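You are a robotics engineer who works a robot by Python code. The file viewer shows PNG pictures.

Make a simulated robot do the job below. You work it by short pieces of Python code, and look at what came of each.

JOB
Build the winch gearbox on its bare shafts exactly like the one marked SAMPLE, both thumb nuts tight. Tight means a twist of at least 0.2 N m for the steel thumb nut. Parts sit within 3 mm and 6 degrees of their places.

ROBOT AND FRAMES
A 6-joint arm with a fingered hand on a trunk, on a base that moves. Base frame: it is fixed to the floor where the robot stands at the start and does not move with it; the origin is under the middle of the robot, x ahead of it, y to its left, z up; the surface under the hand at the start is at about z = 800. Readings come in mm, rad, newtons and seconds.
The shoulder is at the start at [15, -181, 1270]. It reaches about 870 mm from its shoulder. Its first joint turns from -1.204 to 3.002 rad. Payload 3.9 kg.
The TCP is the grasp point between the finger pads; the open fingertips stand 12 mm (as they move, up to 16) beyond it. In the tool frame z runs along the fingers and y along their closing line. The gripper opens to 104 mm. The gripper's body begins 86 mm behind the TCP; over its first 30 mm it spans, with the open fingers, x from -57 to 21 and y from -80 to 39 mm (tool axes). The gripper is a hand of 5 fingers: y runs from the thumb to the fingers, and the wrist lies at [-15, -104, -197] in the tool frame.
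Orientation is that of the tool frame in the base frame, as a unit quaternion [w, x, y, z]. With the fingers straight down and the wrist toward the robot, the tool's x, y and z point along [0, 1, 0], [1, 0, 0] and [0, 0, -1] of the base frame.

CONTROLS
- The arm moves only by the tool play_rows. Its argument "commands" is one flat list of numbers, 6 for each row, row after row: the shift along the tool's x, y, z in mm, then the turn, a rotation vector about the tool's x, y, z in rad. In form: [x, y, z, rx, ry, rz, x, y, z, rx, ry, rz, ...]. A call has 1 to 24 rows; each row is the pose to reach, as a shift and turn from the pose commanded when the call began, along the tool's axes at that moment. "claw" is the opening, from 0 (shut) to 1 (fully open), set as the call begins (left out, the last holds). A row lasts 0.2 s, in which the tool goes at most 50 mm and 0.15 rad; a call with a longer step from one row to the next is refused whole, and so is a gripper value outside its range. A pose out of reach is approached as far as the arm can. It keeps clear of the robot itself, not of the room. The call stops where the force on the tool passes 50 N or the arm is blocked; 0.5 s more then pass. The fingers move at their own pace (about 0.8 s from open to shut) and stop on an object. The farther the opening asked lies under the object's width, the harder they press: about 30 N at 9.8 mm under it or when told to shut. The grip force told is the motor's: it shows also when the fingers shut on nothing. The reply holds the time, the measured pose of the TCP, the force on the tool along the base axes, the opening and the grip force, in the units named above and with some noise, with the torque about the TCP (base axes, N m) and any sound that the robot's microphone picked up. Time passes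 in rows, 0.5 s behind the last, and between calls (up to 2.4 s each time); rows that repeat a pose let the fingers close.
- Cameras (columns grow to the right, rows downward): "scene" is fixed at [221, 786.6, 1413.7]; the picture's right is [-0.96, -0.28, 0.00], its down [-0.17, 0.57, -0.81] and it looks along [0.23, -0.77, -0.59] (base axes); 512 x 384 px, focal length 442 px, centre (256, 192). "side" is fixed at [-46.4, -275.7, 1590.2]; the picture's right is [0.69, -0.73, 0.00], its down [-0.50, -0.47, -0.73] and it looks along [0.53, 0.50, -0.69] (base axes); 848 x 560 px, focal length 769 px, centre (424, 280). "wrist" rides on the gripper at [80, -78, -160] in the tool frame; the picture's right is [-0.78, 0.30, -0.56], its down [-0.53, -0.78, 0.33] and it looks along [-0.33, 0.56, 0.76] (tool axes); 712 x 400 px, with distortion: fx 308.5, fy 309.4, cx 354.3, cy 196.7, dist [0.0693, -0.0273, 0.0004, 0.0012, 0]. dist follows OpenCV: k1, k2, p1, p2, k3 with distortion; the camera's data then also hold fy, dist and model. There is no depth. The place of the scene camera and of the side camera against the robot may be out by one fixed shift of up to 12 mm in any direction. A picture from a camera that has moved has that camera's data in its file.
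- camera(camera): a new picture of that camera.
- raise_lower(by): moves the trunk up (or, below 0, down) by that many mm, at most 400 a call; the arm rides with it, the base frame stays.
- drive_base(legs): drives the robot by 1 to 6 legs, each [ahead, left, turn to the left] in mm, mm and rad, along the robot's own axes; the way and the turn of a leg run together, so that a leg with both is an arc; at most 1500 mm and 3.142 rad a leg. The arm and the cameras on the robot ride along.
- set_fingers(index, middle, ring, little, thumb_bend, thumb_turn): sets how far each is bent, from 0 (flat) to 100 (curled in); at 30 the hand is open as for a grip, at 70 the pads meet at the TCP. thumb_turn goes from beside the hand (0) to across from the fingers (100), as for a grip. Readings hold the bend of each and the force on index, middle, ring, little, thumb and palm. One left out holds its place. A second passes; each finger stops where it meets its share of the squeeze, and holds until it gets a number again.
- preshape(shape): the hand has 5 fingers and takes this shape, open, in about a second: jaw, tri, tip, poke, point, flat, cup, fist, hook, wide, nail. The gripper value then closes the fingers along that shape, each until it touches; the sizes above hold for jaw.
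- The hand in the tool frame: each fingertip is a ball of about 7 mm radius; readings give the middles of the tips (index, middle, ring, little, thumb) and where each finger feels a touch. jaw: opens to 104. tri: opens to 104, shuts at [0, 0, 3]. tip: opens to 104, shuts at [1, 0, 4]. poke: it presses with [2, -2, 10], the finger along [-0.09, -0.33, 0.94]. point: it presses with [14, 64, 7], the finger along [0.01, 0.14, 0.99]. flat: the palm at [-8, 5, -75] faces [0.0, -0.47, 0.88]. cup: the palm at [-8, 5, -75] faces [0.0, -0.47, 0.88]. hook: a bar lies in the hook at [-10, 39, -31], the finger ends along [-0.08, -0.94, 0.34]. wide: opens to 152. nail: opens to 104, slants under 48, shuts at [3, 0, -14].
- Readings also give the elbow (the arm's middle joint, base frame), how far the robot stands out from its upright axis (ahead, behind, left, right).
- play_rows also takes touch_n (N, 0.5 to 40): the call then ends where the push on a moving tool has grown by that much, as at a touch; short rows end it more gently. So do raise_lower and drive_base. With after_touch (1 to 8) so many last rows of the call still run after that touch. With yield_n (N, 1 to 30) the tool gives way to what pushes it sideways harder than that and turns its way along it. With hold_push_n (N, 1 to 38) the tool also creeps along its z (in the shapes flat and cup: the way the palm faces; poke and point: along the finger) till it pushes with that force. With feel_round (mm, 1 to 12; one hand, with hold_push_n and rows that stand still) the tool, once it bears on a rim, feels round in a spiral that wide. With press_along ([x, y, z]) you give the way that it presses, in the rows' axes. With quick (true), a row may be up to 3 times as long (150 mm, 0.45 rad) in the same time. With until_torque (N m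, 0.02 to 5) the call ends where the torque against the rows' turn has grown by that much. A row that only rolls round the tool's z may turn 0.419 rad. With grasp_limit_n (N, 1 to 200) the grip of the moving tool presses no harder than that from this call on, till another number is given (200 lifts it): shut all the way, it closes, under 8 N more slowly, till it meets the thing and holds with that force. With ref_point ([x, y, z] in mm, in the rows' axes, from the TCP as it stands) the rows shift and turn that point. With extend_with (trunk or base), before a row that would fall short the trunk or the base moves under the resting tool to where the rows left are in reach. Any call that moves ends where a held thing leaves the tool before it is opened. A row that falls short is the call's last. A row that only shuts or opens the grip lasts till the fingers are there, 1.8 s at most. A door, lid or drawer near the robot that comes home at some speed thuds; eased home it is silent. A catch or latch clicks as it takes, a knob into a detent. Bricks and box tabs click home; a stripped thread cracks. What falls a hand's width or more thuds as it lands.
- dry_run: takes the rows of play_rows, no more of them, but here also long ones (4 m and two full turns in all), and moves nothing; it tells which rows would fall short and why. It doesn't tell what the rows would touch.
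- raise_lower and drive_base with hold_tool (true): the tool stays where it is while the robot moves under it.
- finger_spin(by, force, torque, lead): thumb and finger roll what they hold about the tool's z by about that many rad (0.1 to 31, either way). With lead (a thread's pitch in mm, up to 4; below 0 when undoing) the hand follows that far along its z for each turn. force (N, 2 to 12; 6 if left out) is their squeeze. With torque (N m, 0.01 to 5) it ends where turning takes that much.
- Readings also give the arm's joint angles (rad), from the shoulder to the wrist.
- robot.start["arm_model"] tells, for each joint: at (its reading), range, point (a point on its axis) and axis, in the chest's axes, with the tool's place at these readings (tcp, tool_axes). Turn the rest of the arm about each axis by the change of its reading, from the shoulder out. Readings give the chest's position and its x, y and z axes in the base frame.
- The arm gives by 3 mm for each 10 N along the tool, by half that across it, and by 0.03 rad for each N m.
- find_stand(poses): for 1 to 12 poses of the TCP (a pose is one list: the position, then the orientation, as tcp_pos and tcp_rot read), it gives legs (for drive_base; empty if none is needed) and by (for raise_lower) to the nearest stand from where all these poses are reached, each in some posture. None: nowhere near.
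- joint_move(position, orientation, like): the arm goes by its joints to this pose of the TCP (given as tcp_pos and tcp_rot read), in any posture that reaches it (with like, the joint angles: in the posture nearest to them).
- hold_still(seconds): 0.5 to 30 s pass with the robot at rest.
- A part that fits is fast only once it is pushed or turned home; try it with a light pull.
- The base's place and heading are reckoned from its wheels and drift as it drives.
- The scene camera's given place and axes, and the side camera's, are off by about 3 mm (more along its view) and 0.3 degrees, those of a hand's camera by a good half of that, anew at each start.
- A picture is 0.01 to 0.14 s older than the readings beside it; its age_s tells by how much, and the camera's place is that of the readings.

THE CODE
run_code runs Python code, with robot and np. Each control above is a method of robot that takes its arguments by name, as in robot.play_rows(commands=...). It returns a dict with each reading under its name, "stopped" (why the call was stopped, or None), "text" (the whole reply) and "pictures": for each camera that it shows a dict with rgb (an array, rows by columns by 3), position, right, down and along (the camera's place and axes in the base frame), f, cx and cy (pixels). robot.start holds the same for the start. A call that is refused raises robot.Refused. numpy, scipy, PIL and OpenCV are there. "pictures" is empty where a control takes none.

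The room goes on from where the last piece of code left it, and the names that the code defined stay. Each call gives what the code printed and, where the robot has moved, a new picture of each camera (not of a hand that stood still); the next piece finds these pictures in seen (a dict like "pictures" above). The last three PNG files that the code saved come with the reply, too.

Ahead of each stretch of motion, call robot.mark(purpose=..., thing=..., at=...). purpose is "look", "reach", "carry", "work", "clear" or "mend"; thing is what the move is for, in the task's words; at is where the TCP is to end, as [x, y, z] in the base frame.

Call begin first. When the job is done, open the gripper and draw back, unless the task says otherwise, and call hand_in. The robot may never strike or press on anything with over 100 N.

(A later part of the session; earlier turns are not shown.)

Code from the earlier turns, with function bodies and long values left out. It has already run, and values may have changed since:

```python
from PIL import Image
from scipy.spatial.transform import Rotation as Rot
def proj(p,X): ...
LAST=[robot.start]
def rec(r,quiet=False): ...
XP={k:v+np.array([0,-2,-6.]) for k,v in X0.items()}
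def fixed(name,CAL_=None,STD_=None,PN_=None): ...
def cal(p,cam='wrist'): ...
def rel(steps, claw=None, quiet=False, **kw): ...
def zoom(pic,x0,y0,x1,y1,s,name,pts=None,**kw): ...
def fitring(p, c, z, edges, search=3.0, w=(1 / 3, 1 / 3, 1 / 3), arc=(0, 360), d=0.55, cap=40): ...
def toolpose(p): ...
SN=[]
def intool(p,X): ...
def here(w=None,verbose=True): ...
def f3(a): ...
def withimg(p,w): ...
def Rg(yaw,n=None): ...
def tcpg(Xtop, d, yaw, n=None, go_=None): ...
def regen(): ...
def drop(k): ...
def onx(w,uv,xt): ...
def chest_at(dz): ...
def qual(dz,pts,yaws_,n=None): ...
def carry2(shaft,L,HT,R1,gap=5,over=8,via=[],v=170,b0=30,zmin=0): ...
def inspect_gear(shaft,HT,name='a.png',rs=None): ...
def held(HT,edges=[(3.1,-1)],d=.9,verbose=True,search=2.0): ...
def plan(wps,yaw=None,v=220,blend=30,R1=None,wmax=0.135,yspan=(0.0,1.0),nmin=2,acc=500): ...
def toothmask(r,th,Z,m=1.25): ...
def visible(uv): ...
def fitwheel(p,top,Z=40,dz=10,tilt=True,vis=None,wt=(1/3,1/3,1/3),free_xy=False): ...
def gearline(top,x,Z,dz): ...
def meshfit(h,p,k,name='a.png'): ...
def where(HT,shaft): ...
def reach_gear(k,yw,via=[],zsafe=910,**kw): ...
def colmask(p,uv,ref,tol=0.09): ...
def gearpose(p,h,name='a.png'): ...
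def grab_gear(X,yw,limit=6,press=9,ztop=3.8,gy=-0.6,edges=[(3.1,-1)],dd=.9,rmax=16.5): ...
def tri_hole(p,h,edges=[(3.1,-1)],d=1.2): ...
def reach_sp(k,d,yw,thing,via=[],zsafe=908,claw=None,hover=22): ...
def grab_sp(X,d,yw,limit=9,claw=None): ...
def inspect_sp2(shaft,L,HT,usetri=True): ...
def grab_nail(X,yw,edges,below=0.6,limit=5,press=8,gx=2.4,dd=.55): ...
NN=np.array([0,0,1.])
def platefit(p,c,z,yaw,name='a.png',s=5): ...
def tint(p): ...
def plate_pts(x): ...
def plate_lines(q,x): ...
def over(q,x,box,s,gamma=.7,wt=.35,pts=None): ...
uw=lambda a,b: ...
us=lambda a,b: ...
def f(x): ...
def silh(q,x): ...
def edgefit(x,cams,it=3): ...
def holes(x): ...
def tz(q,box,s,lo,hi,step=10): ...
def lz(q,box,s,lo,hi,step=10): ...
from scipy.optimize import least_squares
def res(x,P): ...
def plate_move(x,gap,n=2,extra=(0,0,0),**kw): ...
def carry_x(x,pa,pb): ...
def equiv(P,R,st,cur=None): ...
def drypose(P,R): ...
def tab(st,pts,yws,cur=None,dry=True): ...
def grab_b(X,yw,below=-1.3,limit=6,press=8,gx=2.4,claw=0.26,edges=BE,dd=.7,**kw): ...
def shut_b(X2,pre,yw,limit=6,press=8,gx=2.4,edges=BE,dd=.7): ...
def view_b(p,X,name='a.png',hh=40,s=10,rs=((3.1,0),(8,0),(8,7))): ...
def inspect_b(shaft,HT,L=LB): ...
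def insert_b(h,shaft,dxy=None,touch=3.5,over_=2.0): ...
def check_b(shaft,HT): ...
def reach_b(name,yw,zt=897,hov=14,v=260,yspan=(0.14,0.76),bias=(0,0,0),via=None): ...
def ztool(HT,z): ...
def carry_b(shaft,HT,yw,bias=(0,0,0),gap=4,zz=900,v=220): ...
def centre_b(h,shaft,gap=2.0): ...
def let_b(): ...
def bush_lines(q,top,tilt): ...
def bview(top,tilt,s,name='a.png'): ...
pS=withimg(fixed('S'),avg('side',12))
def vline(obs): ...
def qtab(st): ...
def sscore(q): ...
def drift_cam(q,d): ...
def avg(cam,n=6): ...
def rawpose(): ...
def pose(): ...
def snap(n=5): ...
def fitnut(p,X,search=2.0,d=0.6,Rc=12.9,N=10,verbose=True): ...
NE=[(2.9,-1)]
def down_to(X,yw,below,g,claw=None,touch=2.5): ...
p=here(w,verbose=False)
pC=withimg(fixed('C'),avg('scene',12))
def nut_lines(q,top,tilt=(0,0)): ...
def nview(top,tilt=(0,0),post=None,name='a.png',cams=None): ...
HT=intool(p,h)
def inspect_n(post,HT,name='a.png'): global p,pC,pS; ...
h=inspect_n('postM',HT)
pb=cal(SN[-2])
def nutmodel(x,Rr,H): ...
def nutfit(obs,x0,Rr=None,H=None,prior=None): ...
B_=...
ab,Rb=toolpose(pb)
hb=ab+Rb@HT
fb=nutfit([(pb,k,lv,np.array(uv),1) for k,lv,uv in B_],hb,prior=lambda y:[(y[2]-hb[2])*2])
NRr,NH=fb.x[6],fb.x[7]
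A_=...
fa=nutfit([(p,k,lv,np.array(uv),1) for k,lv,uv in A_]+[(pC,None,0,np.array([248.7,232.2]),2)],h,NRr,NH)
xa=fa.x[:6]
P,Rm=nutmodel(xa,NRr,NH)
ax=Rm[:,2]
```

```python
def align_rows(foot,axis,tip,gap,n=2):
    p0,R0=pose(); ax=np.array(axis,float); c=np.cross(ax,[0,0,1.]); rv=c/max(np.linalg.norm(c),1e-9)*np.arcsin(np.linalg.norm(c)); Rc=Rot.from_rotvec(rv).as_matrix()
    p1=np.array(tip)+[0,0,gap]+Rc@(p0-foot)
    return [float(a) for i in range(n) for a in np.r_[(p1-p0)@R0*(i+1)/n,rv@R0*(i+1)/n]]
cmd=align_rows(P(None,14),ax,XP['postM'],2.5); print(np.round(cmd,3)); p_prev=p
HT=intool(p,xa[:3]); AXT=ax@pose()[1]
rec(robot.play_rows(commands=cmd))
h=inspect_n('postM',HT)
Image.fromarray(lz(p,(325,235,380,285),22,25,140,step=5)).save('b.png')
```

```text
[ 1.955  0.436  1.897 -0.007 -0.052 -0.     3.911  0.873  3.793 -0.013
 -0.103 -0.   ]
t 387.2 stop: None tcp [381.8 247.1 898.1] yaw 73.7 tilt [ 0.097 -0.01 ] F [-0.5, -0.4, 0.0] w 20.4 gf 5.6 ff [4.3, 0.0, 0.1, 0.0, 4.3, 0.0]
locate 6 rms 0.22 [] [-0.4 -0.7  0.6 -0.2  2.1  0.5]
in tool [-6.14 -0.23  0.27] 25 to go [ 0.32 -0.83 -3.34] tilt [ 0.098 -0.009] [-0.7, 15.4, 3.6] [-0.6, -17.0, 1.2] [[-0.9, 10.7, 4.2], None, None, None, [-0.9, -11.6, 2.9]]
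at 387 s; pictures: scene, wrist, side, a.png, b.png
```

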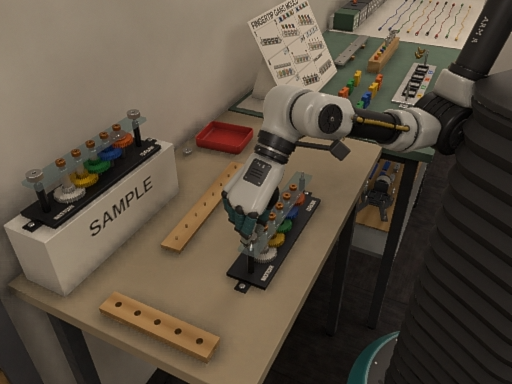

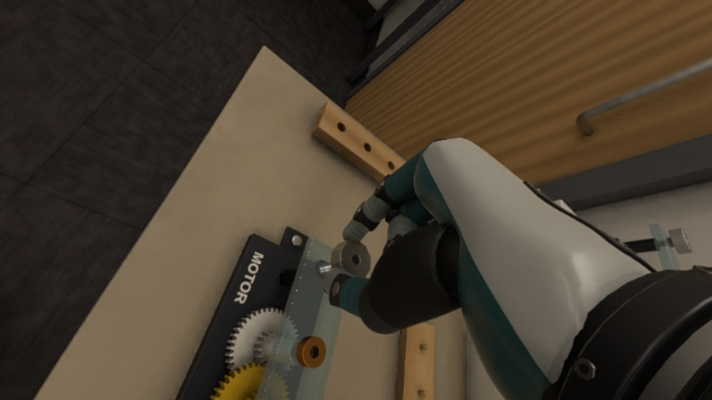

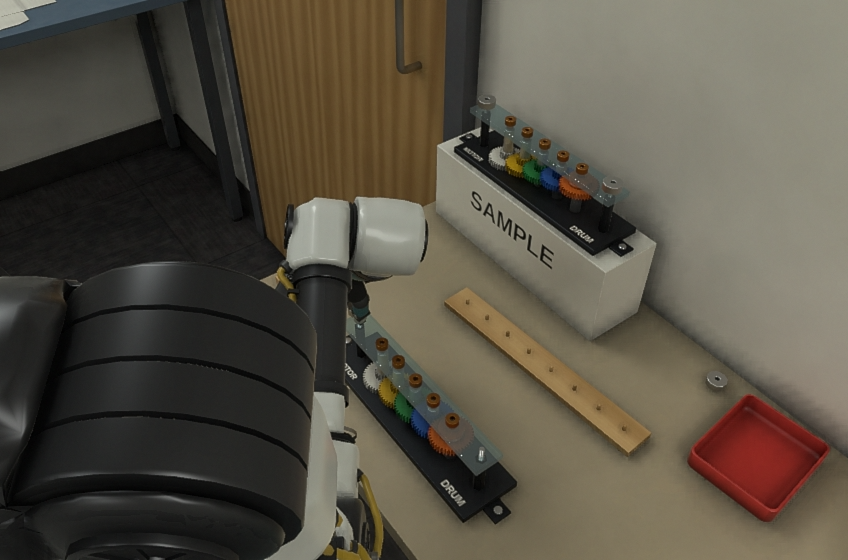

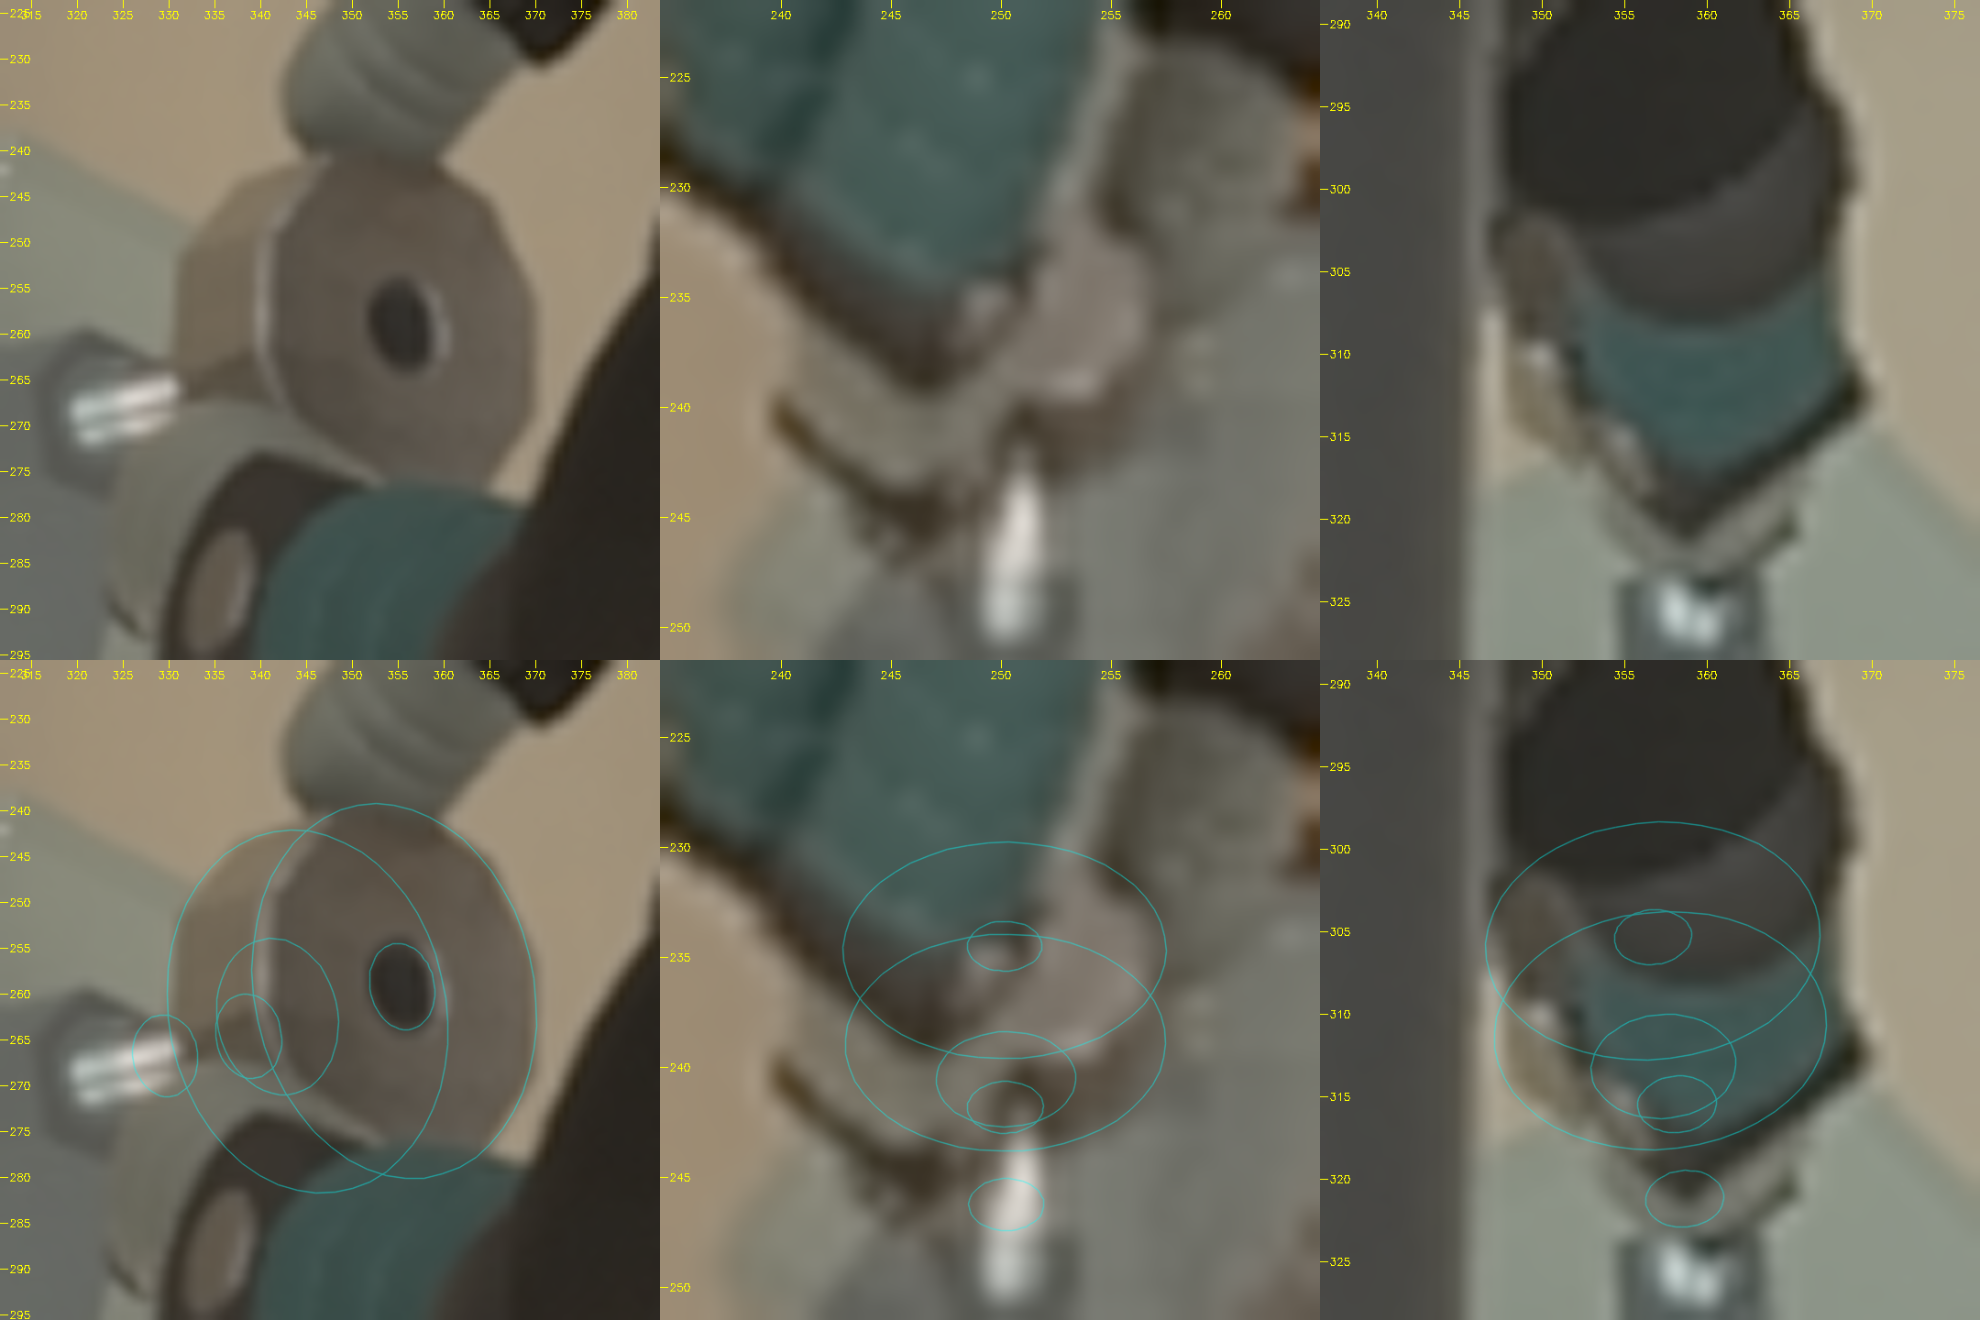

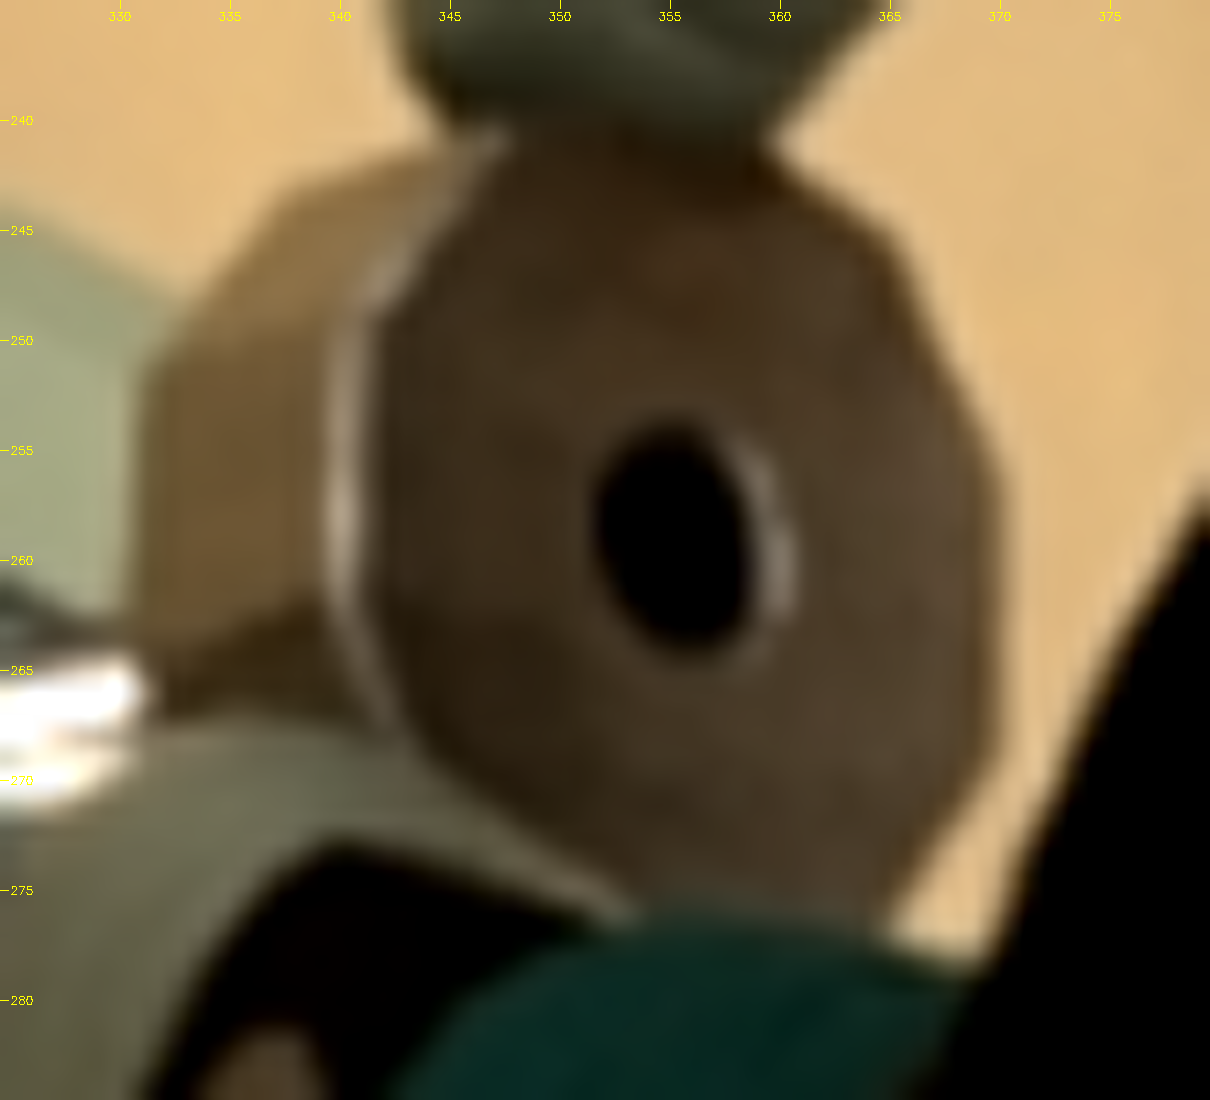

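```python
rel([[0,-0.9,-0.8],[0,-0.9,-2.2],[0,-0.9,-3.6],[0,-0.9,-5],[0,-0.9,-6.5],[0,-0.9,-8],[0,-0.9,-9.5]],touch_n=2.0); print(LAST[0].get('sound'),LAST[0]['wrist_torque'])
h=inspect_n('postM',HT)
Image.fromarray(lz(p,(325,235,380,285),22,25,140,step=5)).save('b.png')
```

```text
t 389.1 stop: None tcp [380.9 247.1 890.1] yaw 73.8 tilt [ 0.097 -0.01 ] F [0.3, -0.9, -0.3] w 21.2 gf 5.1 ff [4.0, 0.0, 0.1, 0.1, 5.0, 0.0]
None [0.01, 0.01, 0.0]
locate 6 rms 0.19 [] [-0.4 -1.4  0.6  0.   0.3  1.5]
in tool [-6.3  -0.97  0.27] 26 to go [0.79 0.82 6.64] tilt [ 0.097 -0.009] [0.6, 14.6, 3.1] [1.1, -17.9, 2.6] [[-0.5, 11.2, 4.7], None, None, None, [-1.0, -12.1, 3.5]]
at 389 s; pictures: scene, wrist, side, a.png, b.png
```

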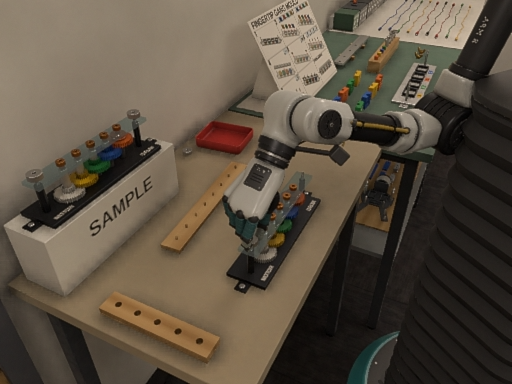

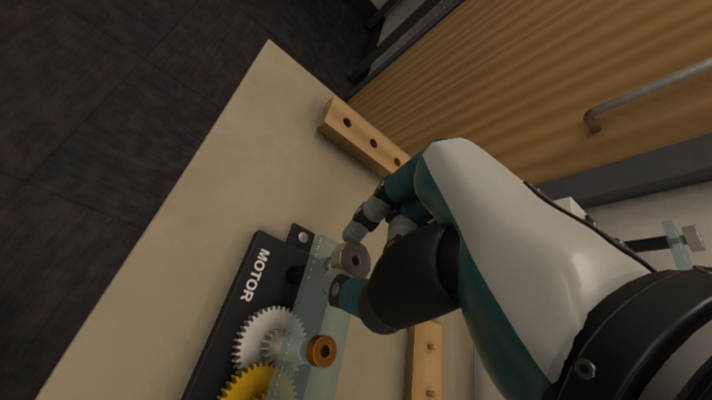

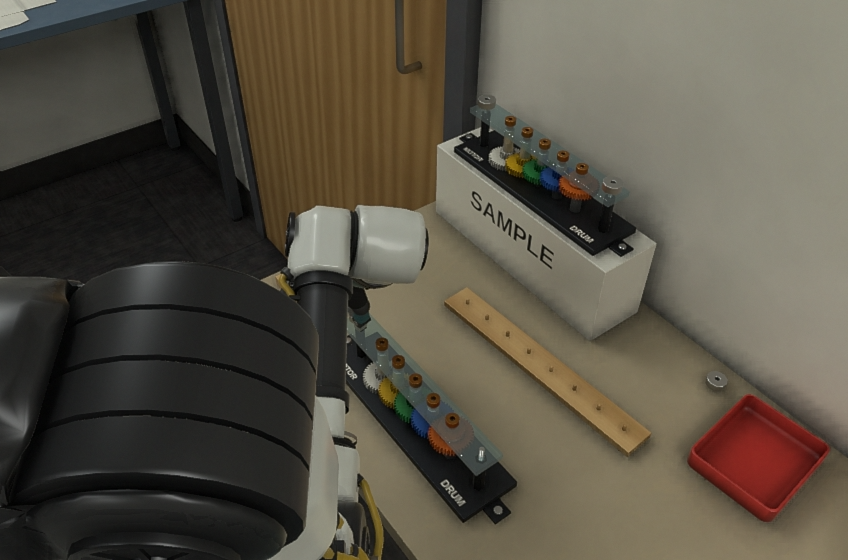

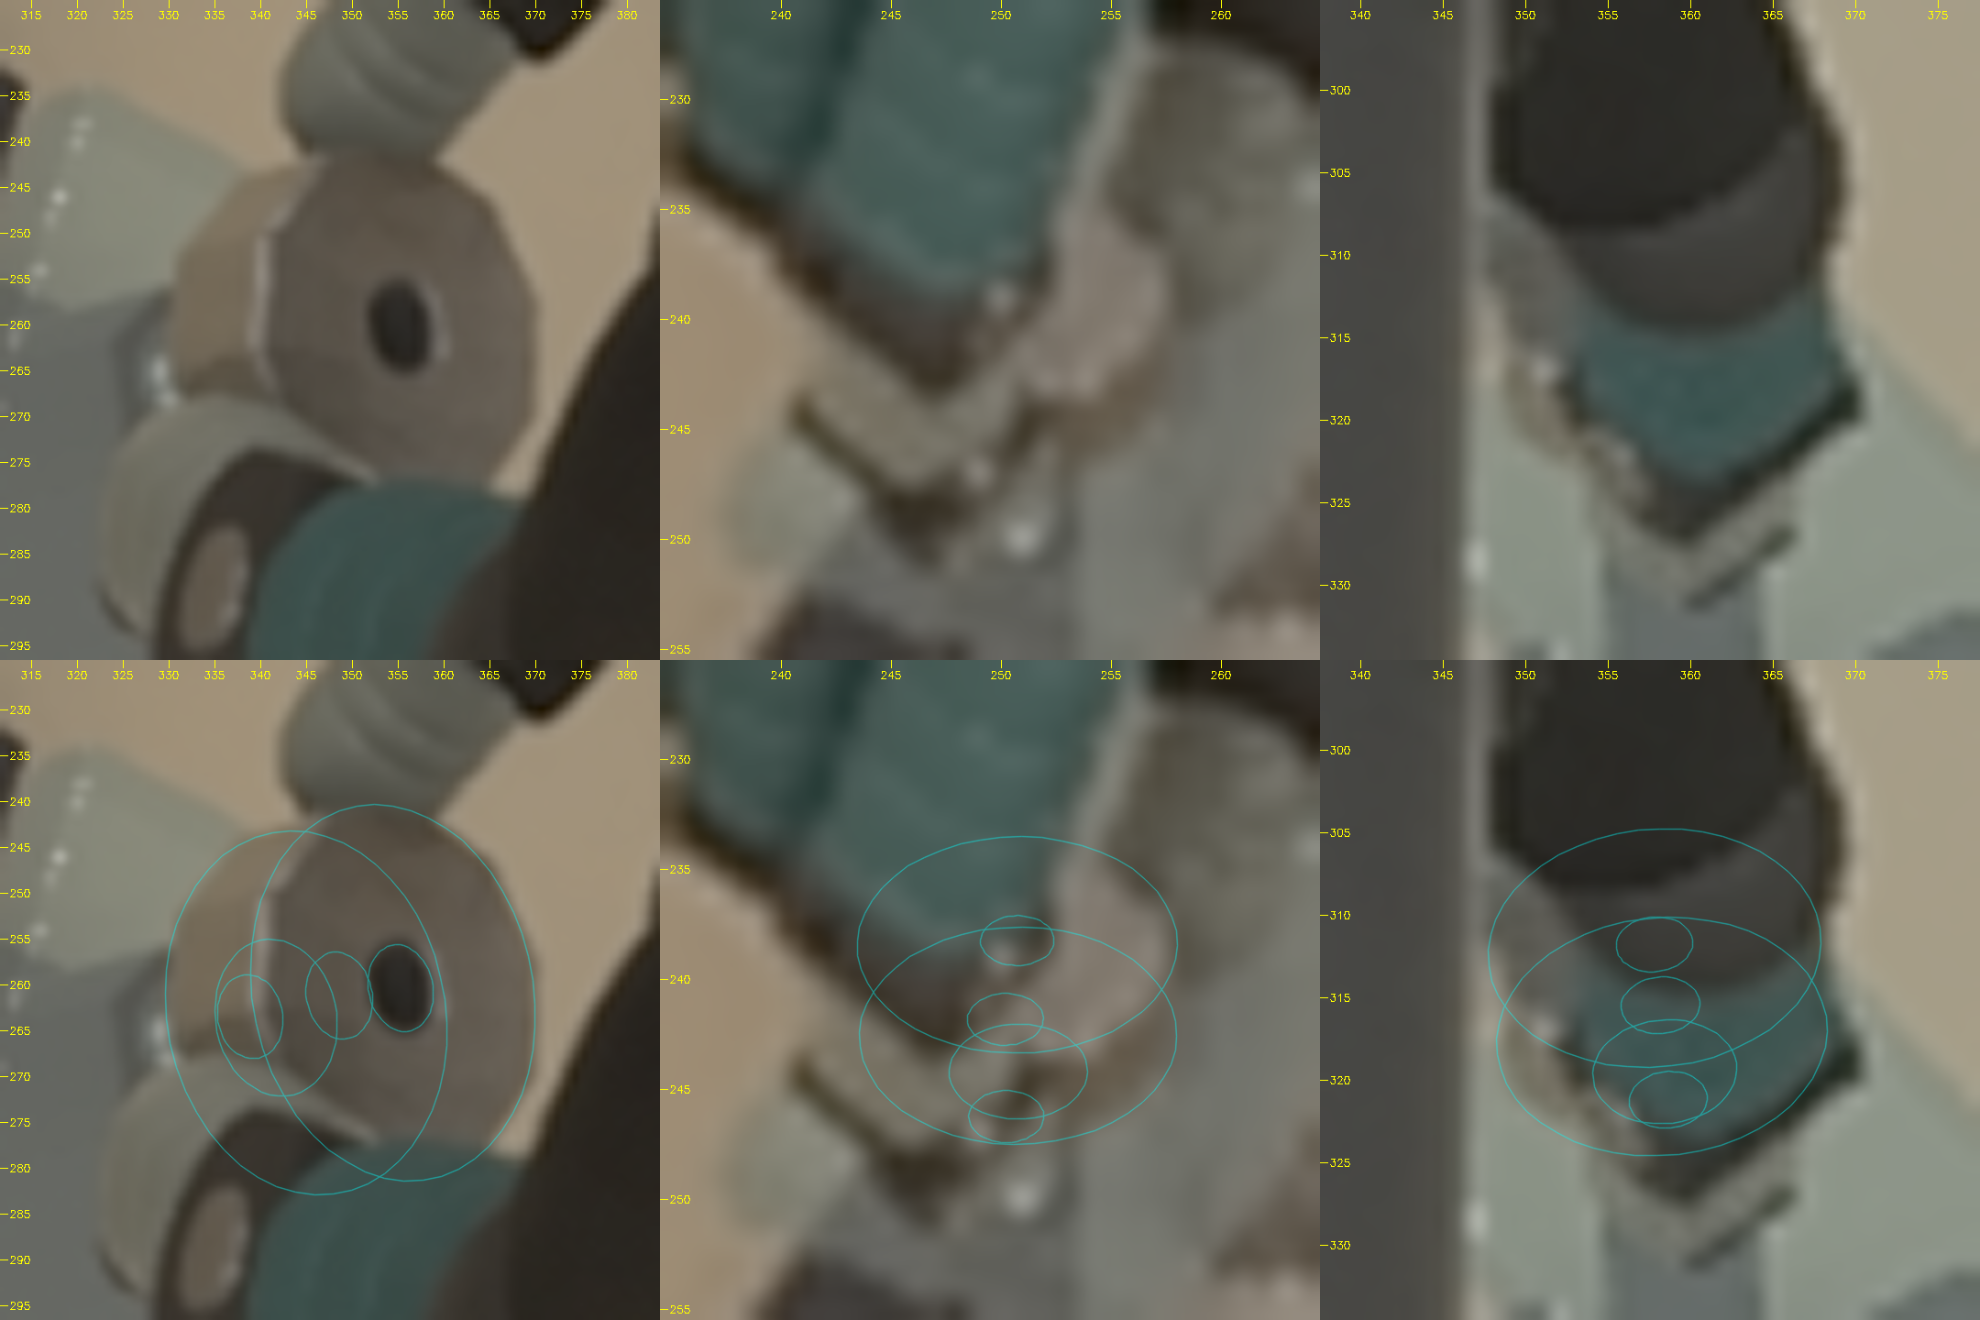

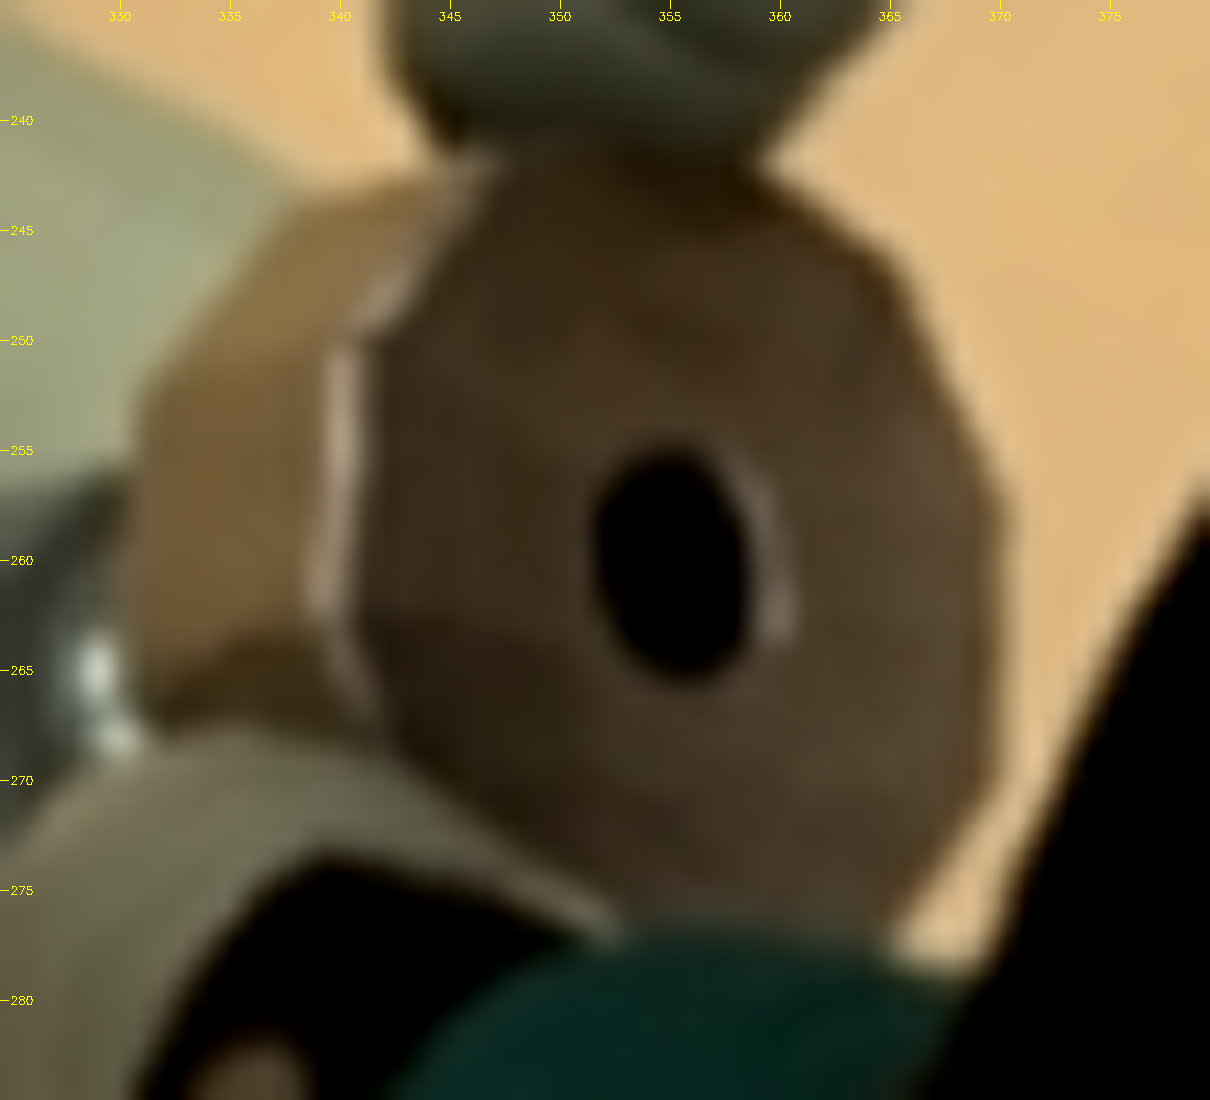

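```python
rel([[0.2,0.3,-1.2],[0.2,0.3,-2.4],[0.2,0.3,-3.6],[0.2,0.3,-4.8],[0.2,0.3,-6]],touch_n=2.0); print(LAST[0].get('sound'),LAST[0]['wrist_torque'])
h=inspect_n('postM',HT); print('top',h)
```

```text
t 390.2 stop: stopped in row 3: the force on the tool changed by as much as was asked; the commanded pose now lies on the row's line, as far along as the tool got tcp [381.2 247.3 889.8] yaw 73.7 tilt [ 0.097 -0.01 ] F [-0.6, -2.0, 0.6] w 21.6 gf 8.0 ff [5.5, 0.0, 0.0, 0.0, 7.7, 0.0]
None [-0.01, -0.01, -0.03]
locate 6 rms 0.19 [] [-0.4 -1.4  0.6  0.2  0.4  1.1]
in tool [-6.23 -1.09  0.26] 24 to go [0.6  0.67 6.92] tilt [ 0.097 -0.009] [0.8, 14.8, 3.2] [1.1, -17.9, 2.6] [[0.4, 10.6, 2.1], None, None, None, [-1.0, -12.7, 2.3]]
top [385.93471557 249.3941724  890.73004129]
at 390 s; pictures: scene, wrist, side, a.png
```

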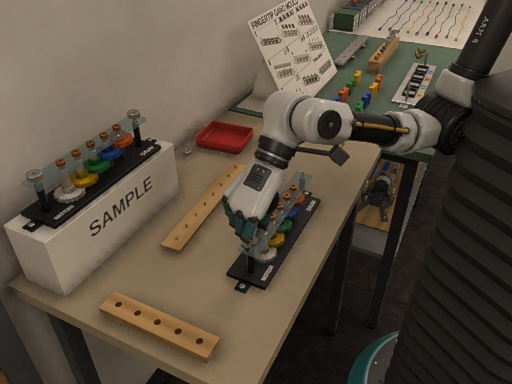

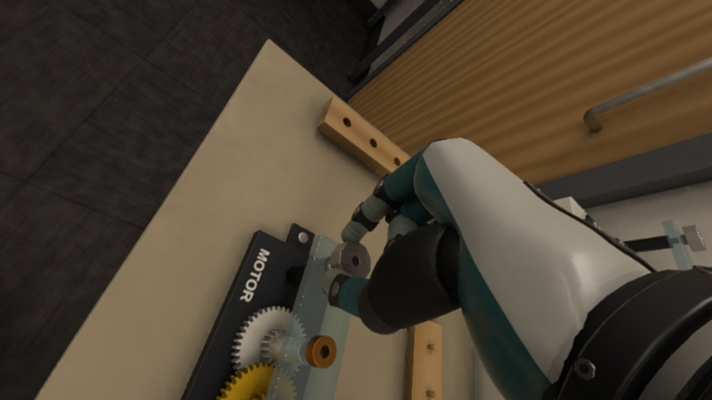

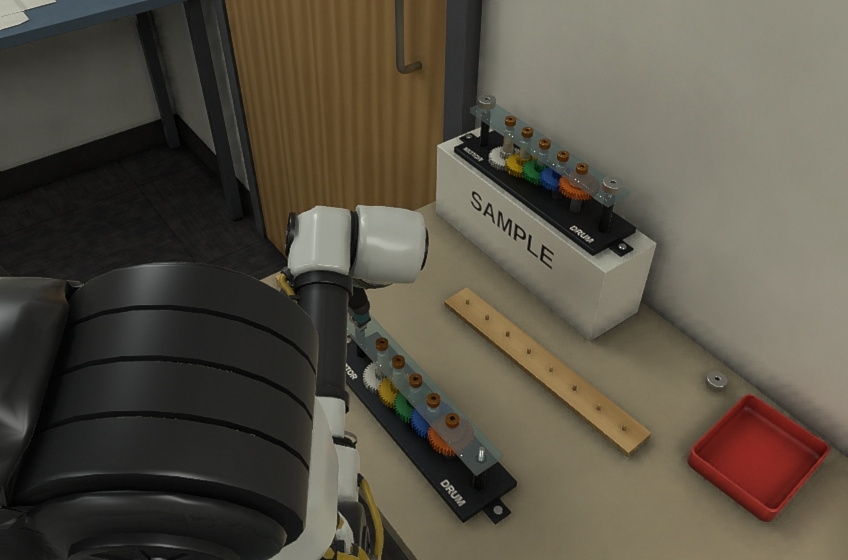

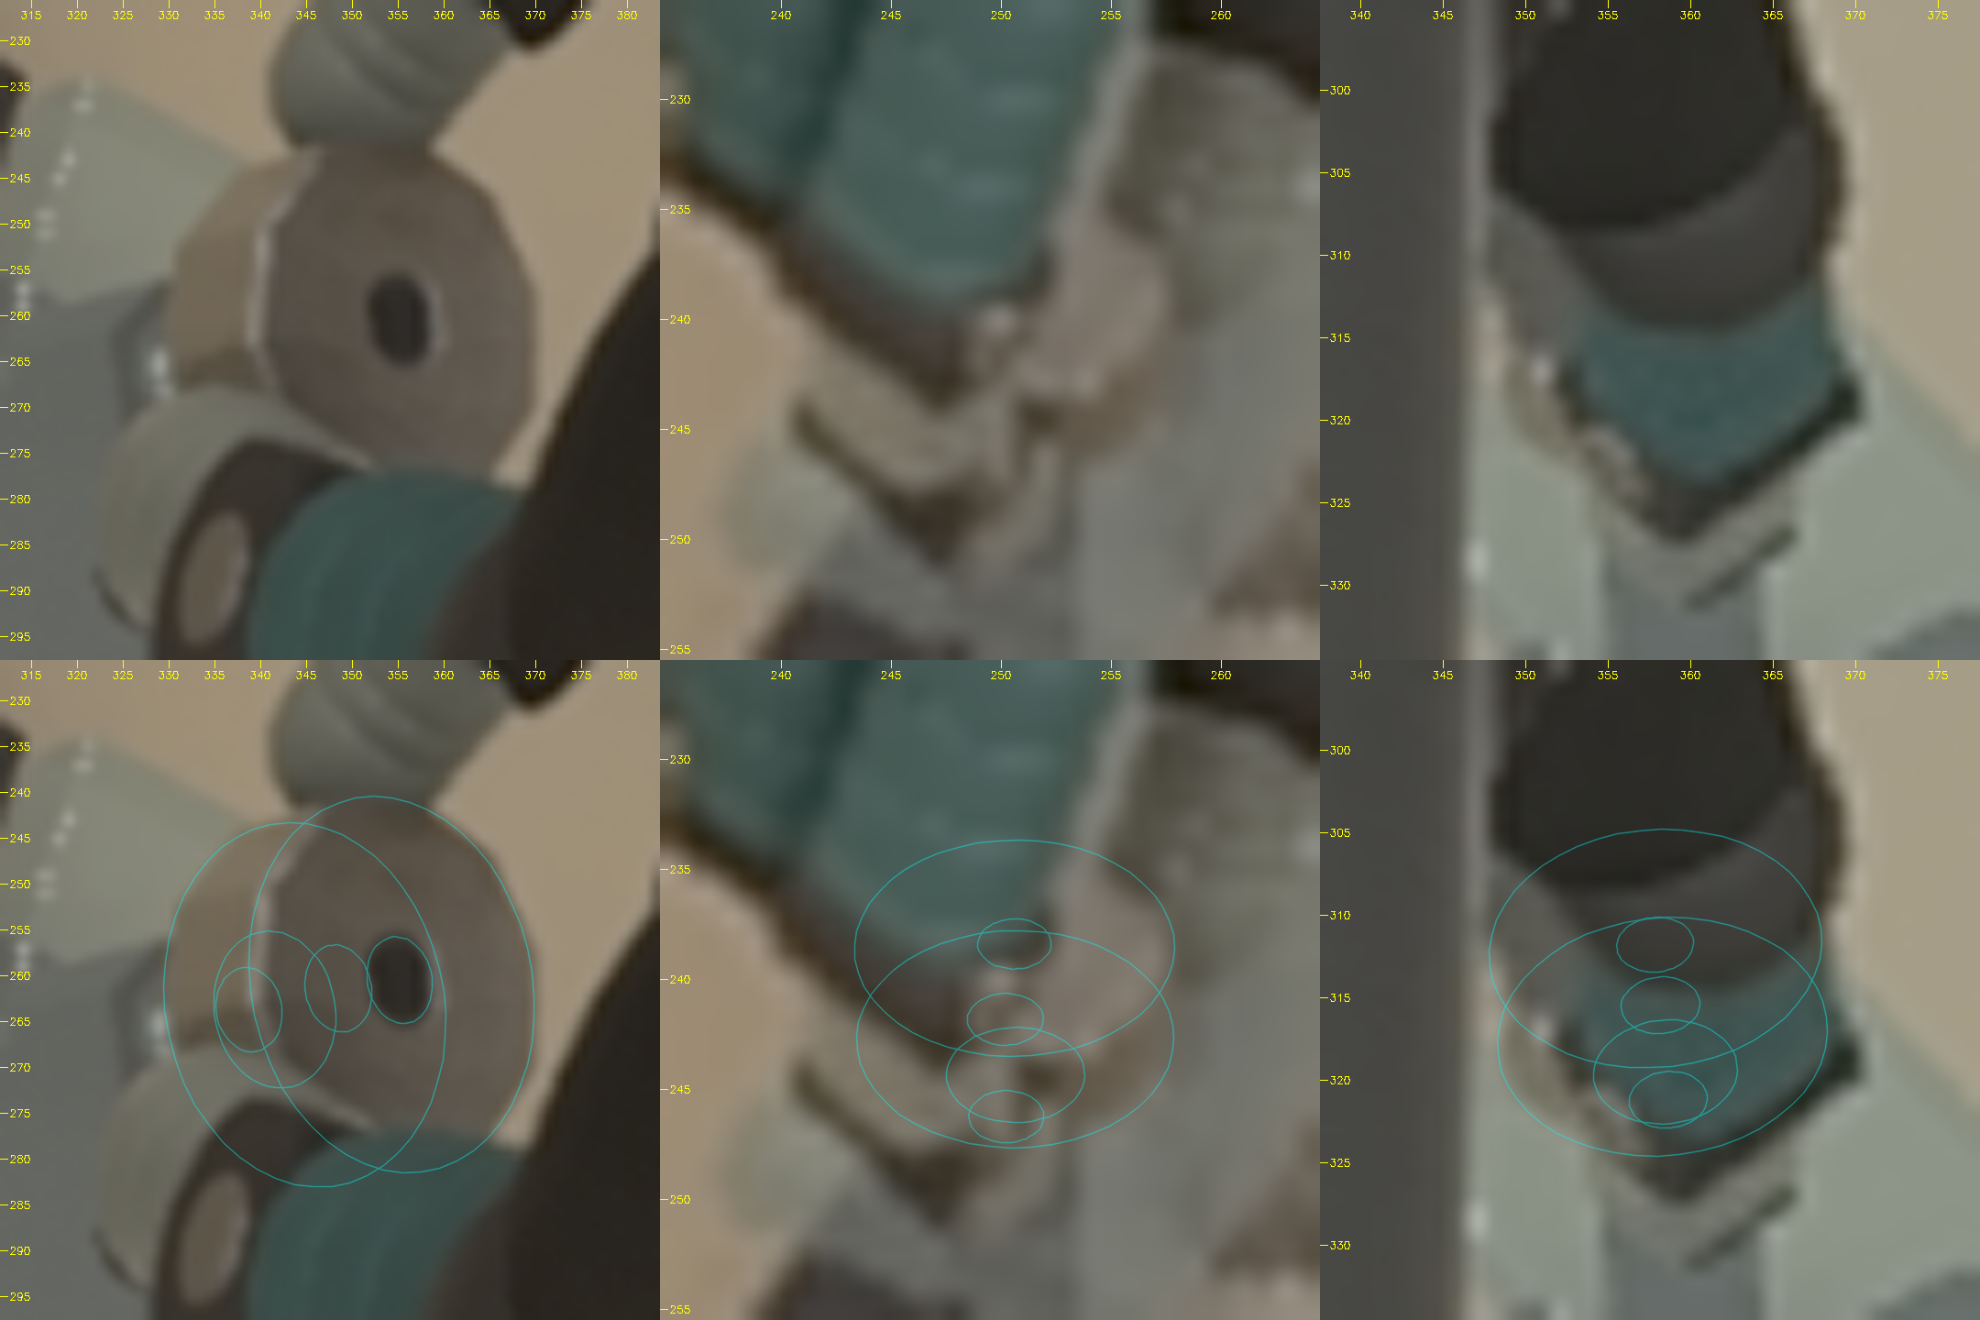

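```python
GS=np.array([0.2,-0.6,3.5])
def square_on(post,ztop,yw,below=3.6,claw=None,lead=0,n=3):
    R=Rg(yw,NN); p0,R0=pose(); d=tcpg(np.r_[XP[post][:2],ztop],below,yw,NN,GS)-p0; rv=Rot.from_matrix(R@R0.T).as_rotvec()
    rows=[np.zeros(6)]*lead+[np.r_[d@R0,rv@R0]*(i+1)/n for i in range(n)]; kw={} if claw is None else {'claw':claw}
    return rec(robot.play_rows(commands=[float(a) for a in np.ravel(rows)],**kw))
def nut_state(post,z0,name='a.png'):
    global p,pC,pS
    s=XP[post]; w=snap(10); p=here(w,verbose=False); X,sc=fitring(p,s,z0,NE,d=.8,search=5)
    o=np.array(p['position']); dv=X-o; k=((s-o)[:2]@dv[:2])/(dv[:2]@dv[:2]); hz=o+k*dv; an=fitnut(p,hz)[0]
    print('nut top z %.2f'%hz[2],'side off',np.round((hz-s)[:2],2),round(sc),'flats',an,'in tool',np.round(intool(p,hz),2),'tilt',np.round(pose()[1][:2,2],3),LAST[0]['fingertips'][0],LAST[0]['fingertips'][4])
    pC=withimg(fixed('C'),avg('scene',12)); pS=withimg(fixed('S'),avg('side',8)); nview(hz,name=name,cams=((p,36),(pC,15),(pS,20))); return hz
robot.mark(purpose='work',thing='thumb nut',at=f3(XP['postM']+[0,0,3]))
square_on('postM',890.5,74,claw=0.32,lead=1)
hz=nut_state('postM',890.5)
```

```text
t 392.1 stop: None tcp [389.1 245.  890.6] yaw 74.3 tilt [ 0.001 -0.008] F [0.4, 0.7, 0.3] w 32.6 gf 0.1 ff [0.0, 0.1, 0.0, 0.0, 0.0, 0.0]
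nut top z 889.37 side off [ 0.18 -0.33] 27 flats 34.0 in tool [ 1.45 -1.21  0.72] tilt [ 0.002 -0.004] [0.1, 24.3, 4.3] [0.5, -24.0, 3.3]
at 392 s; pictures: scene, wrist, side, a.png
```

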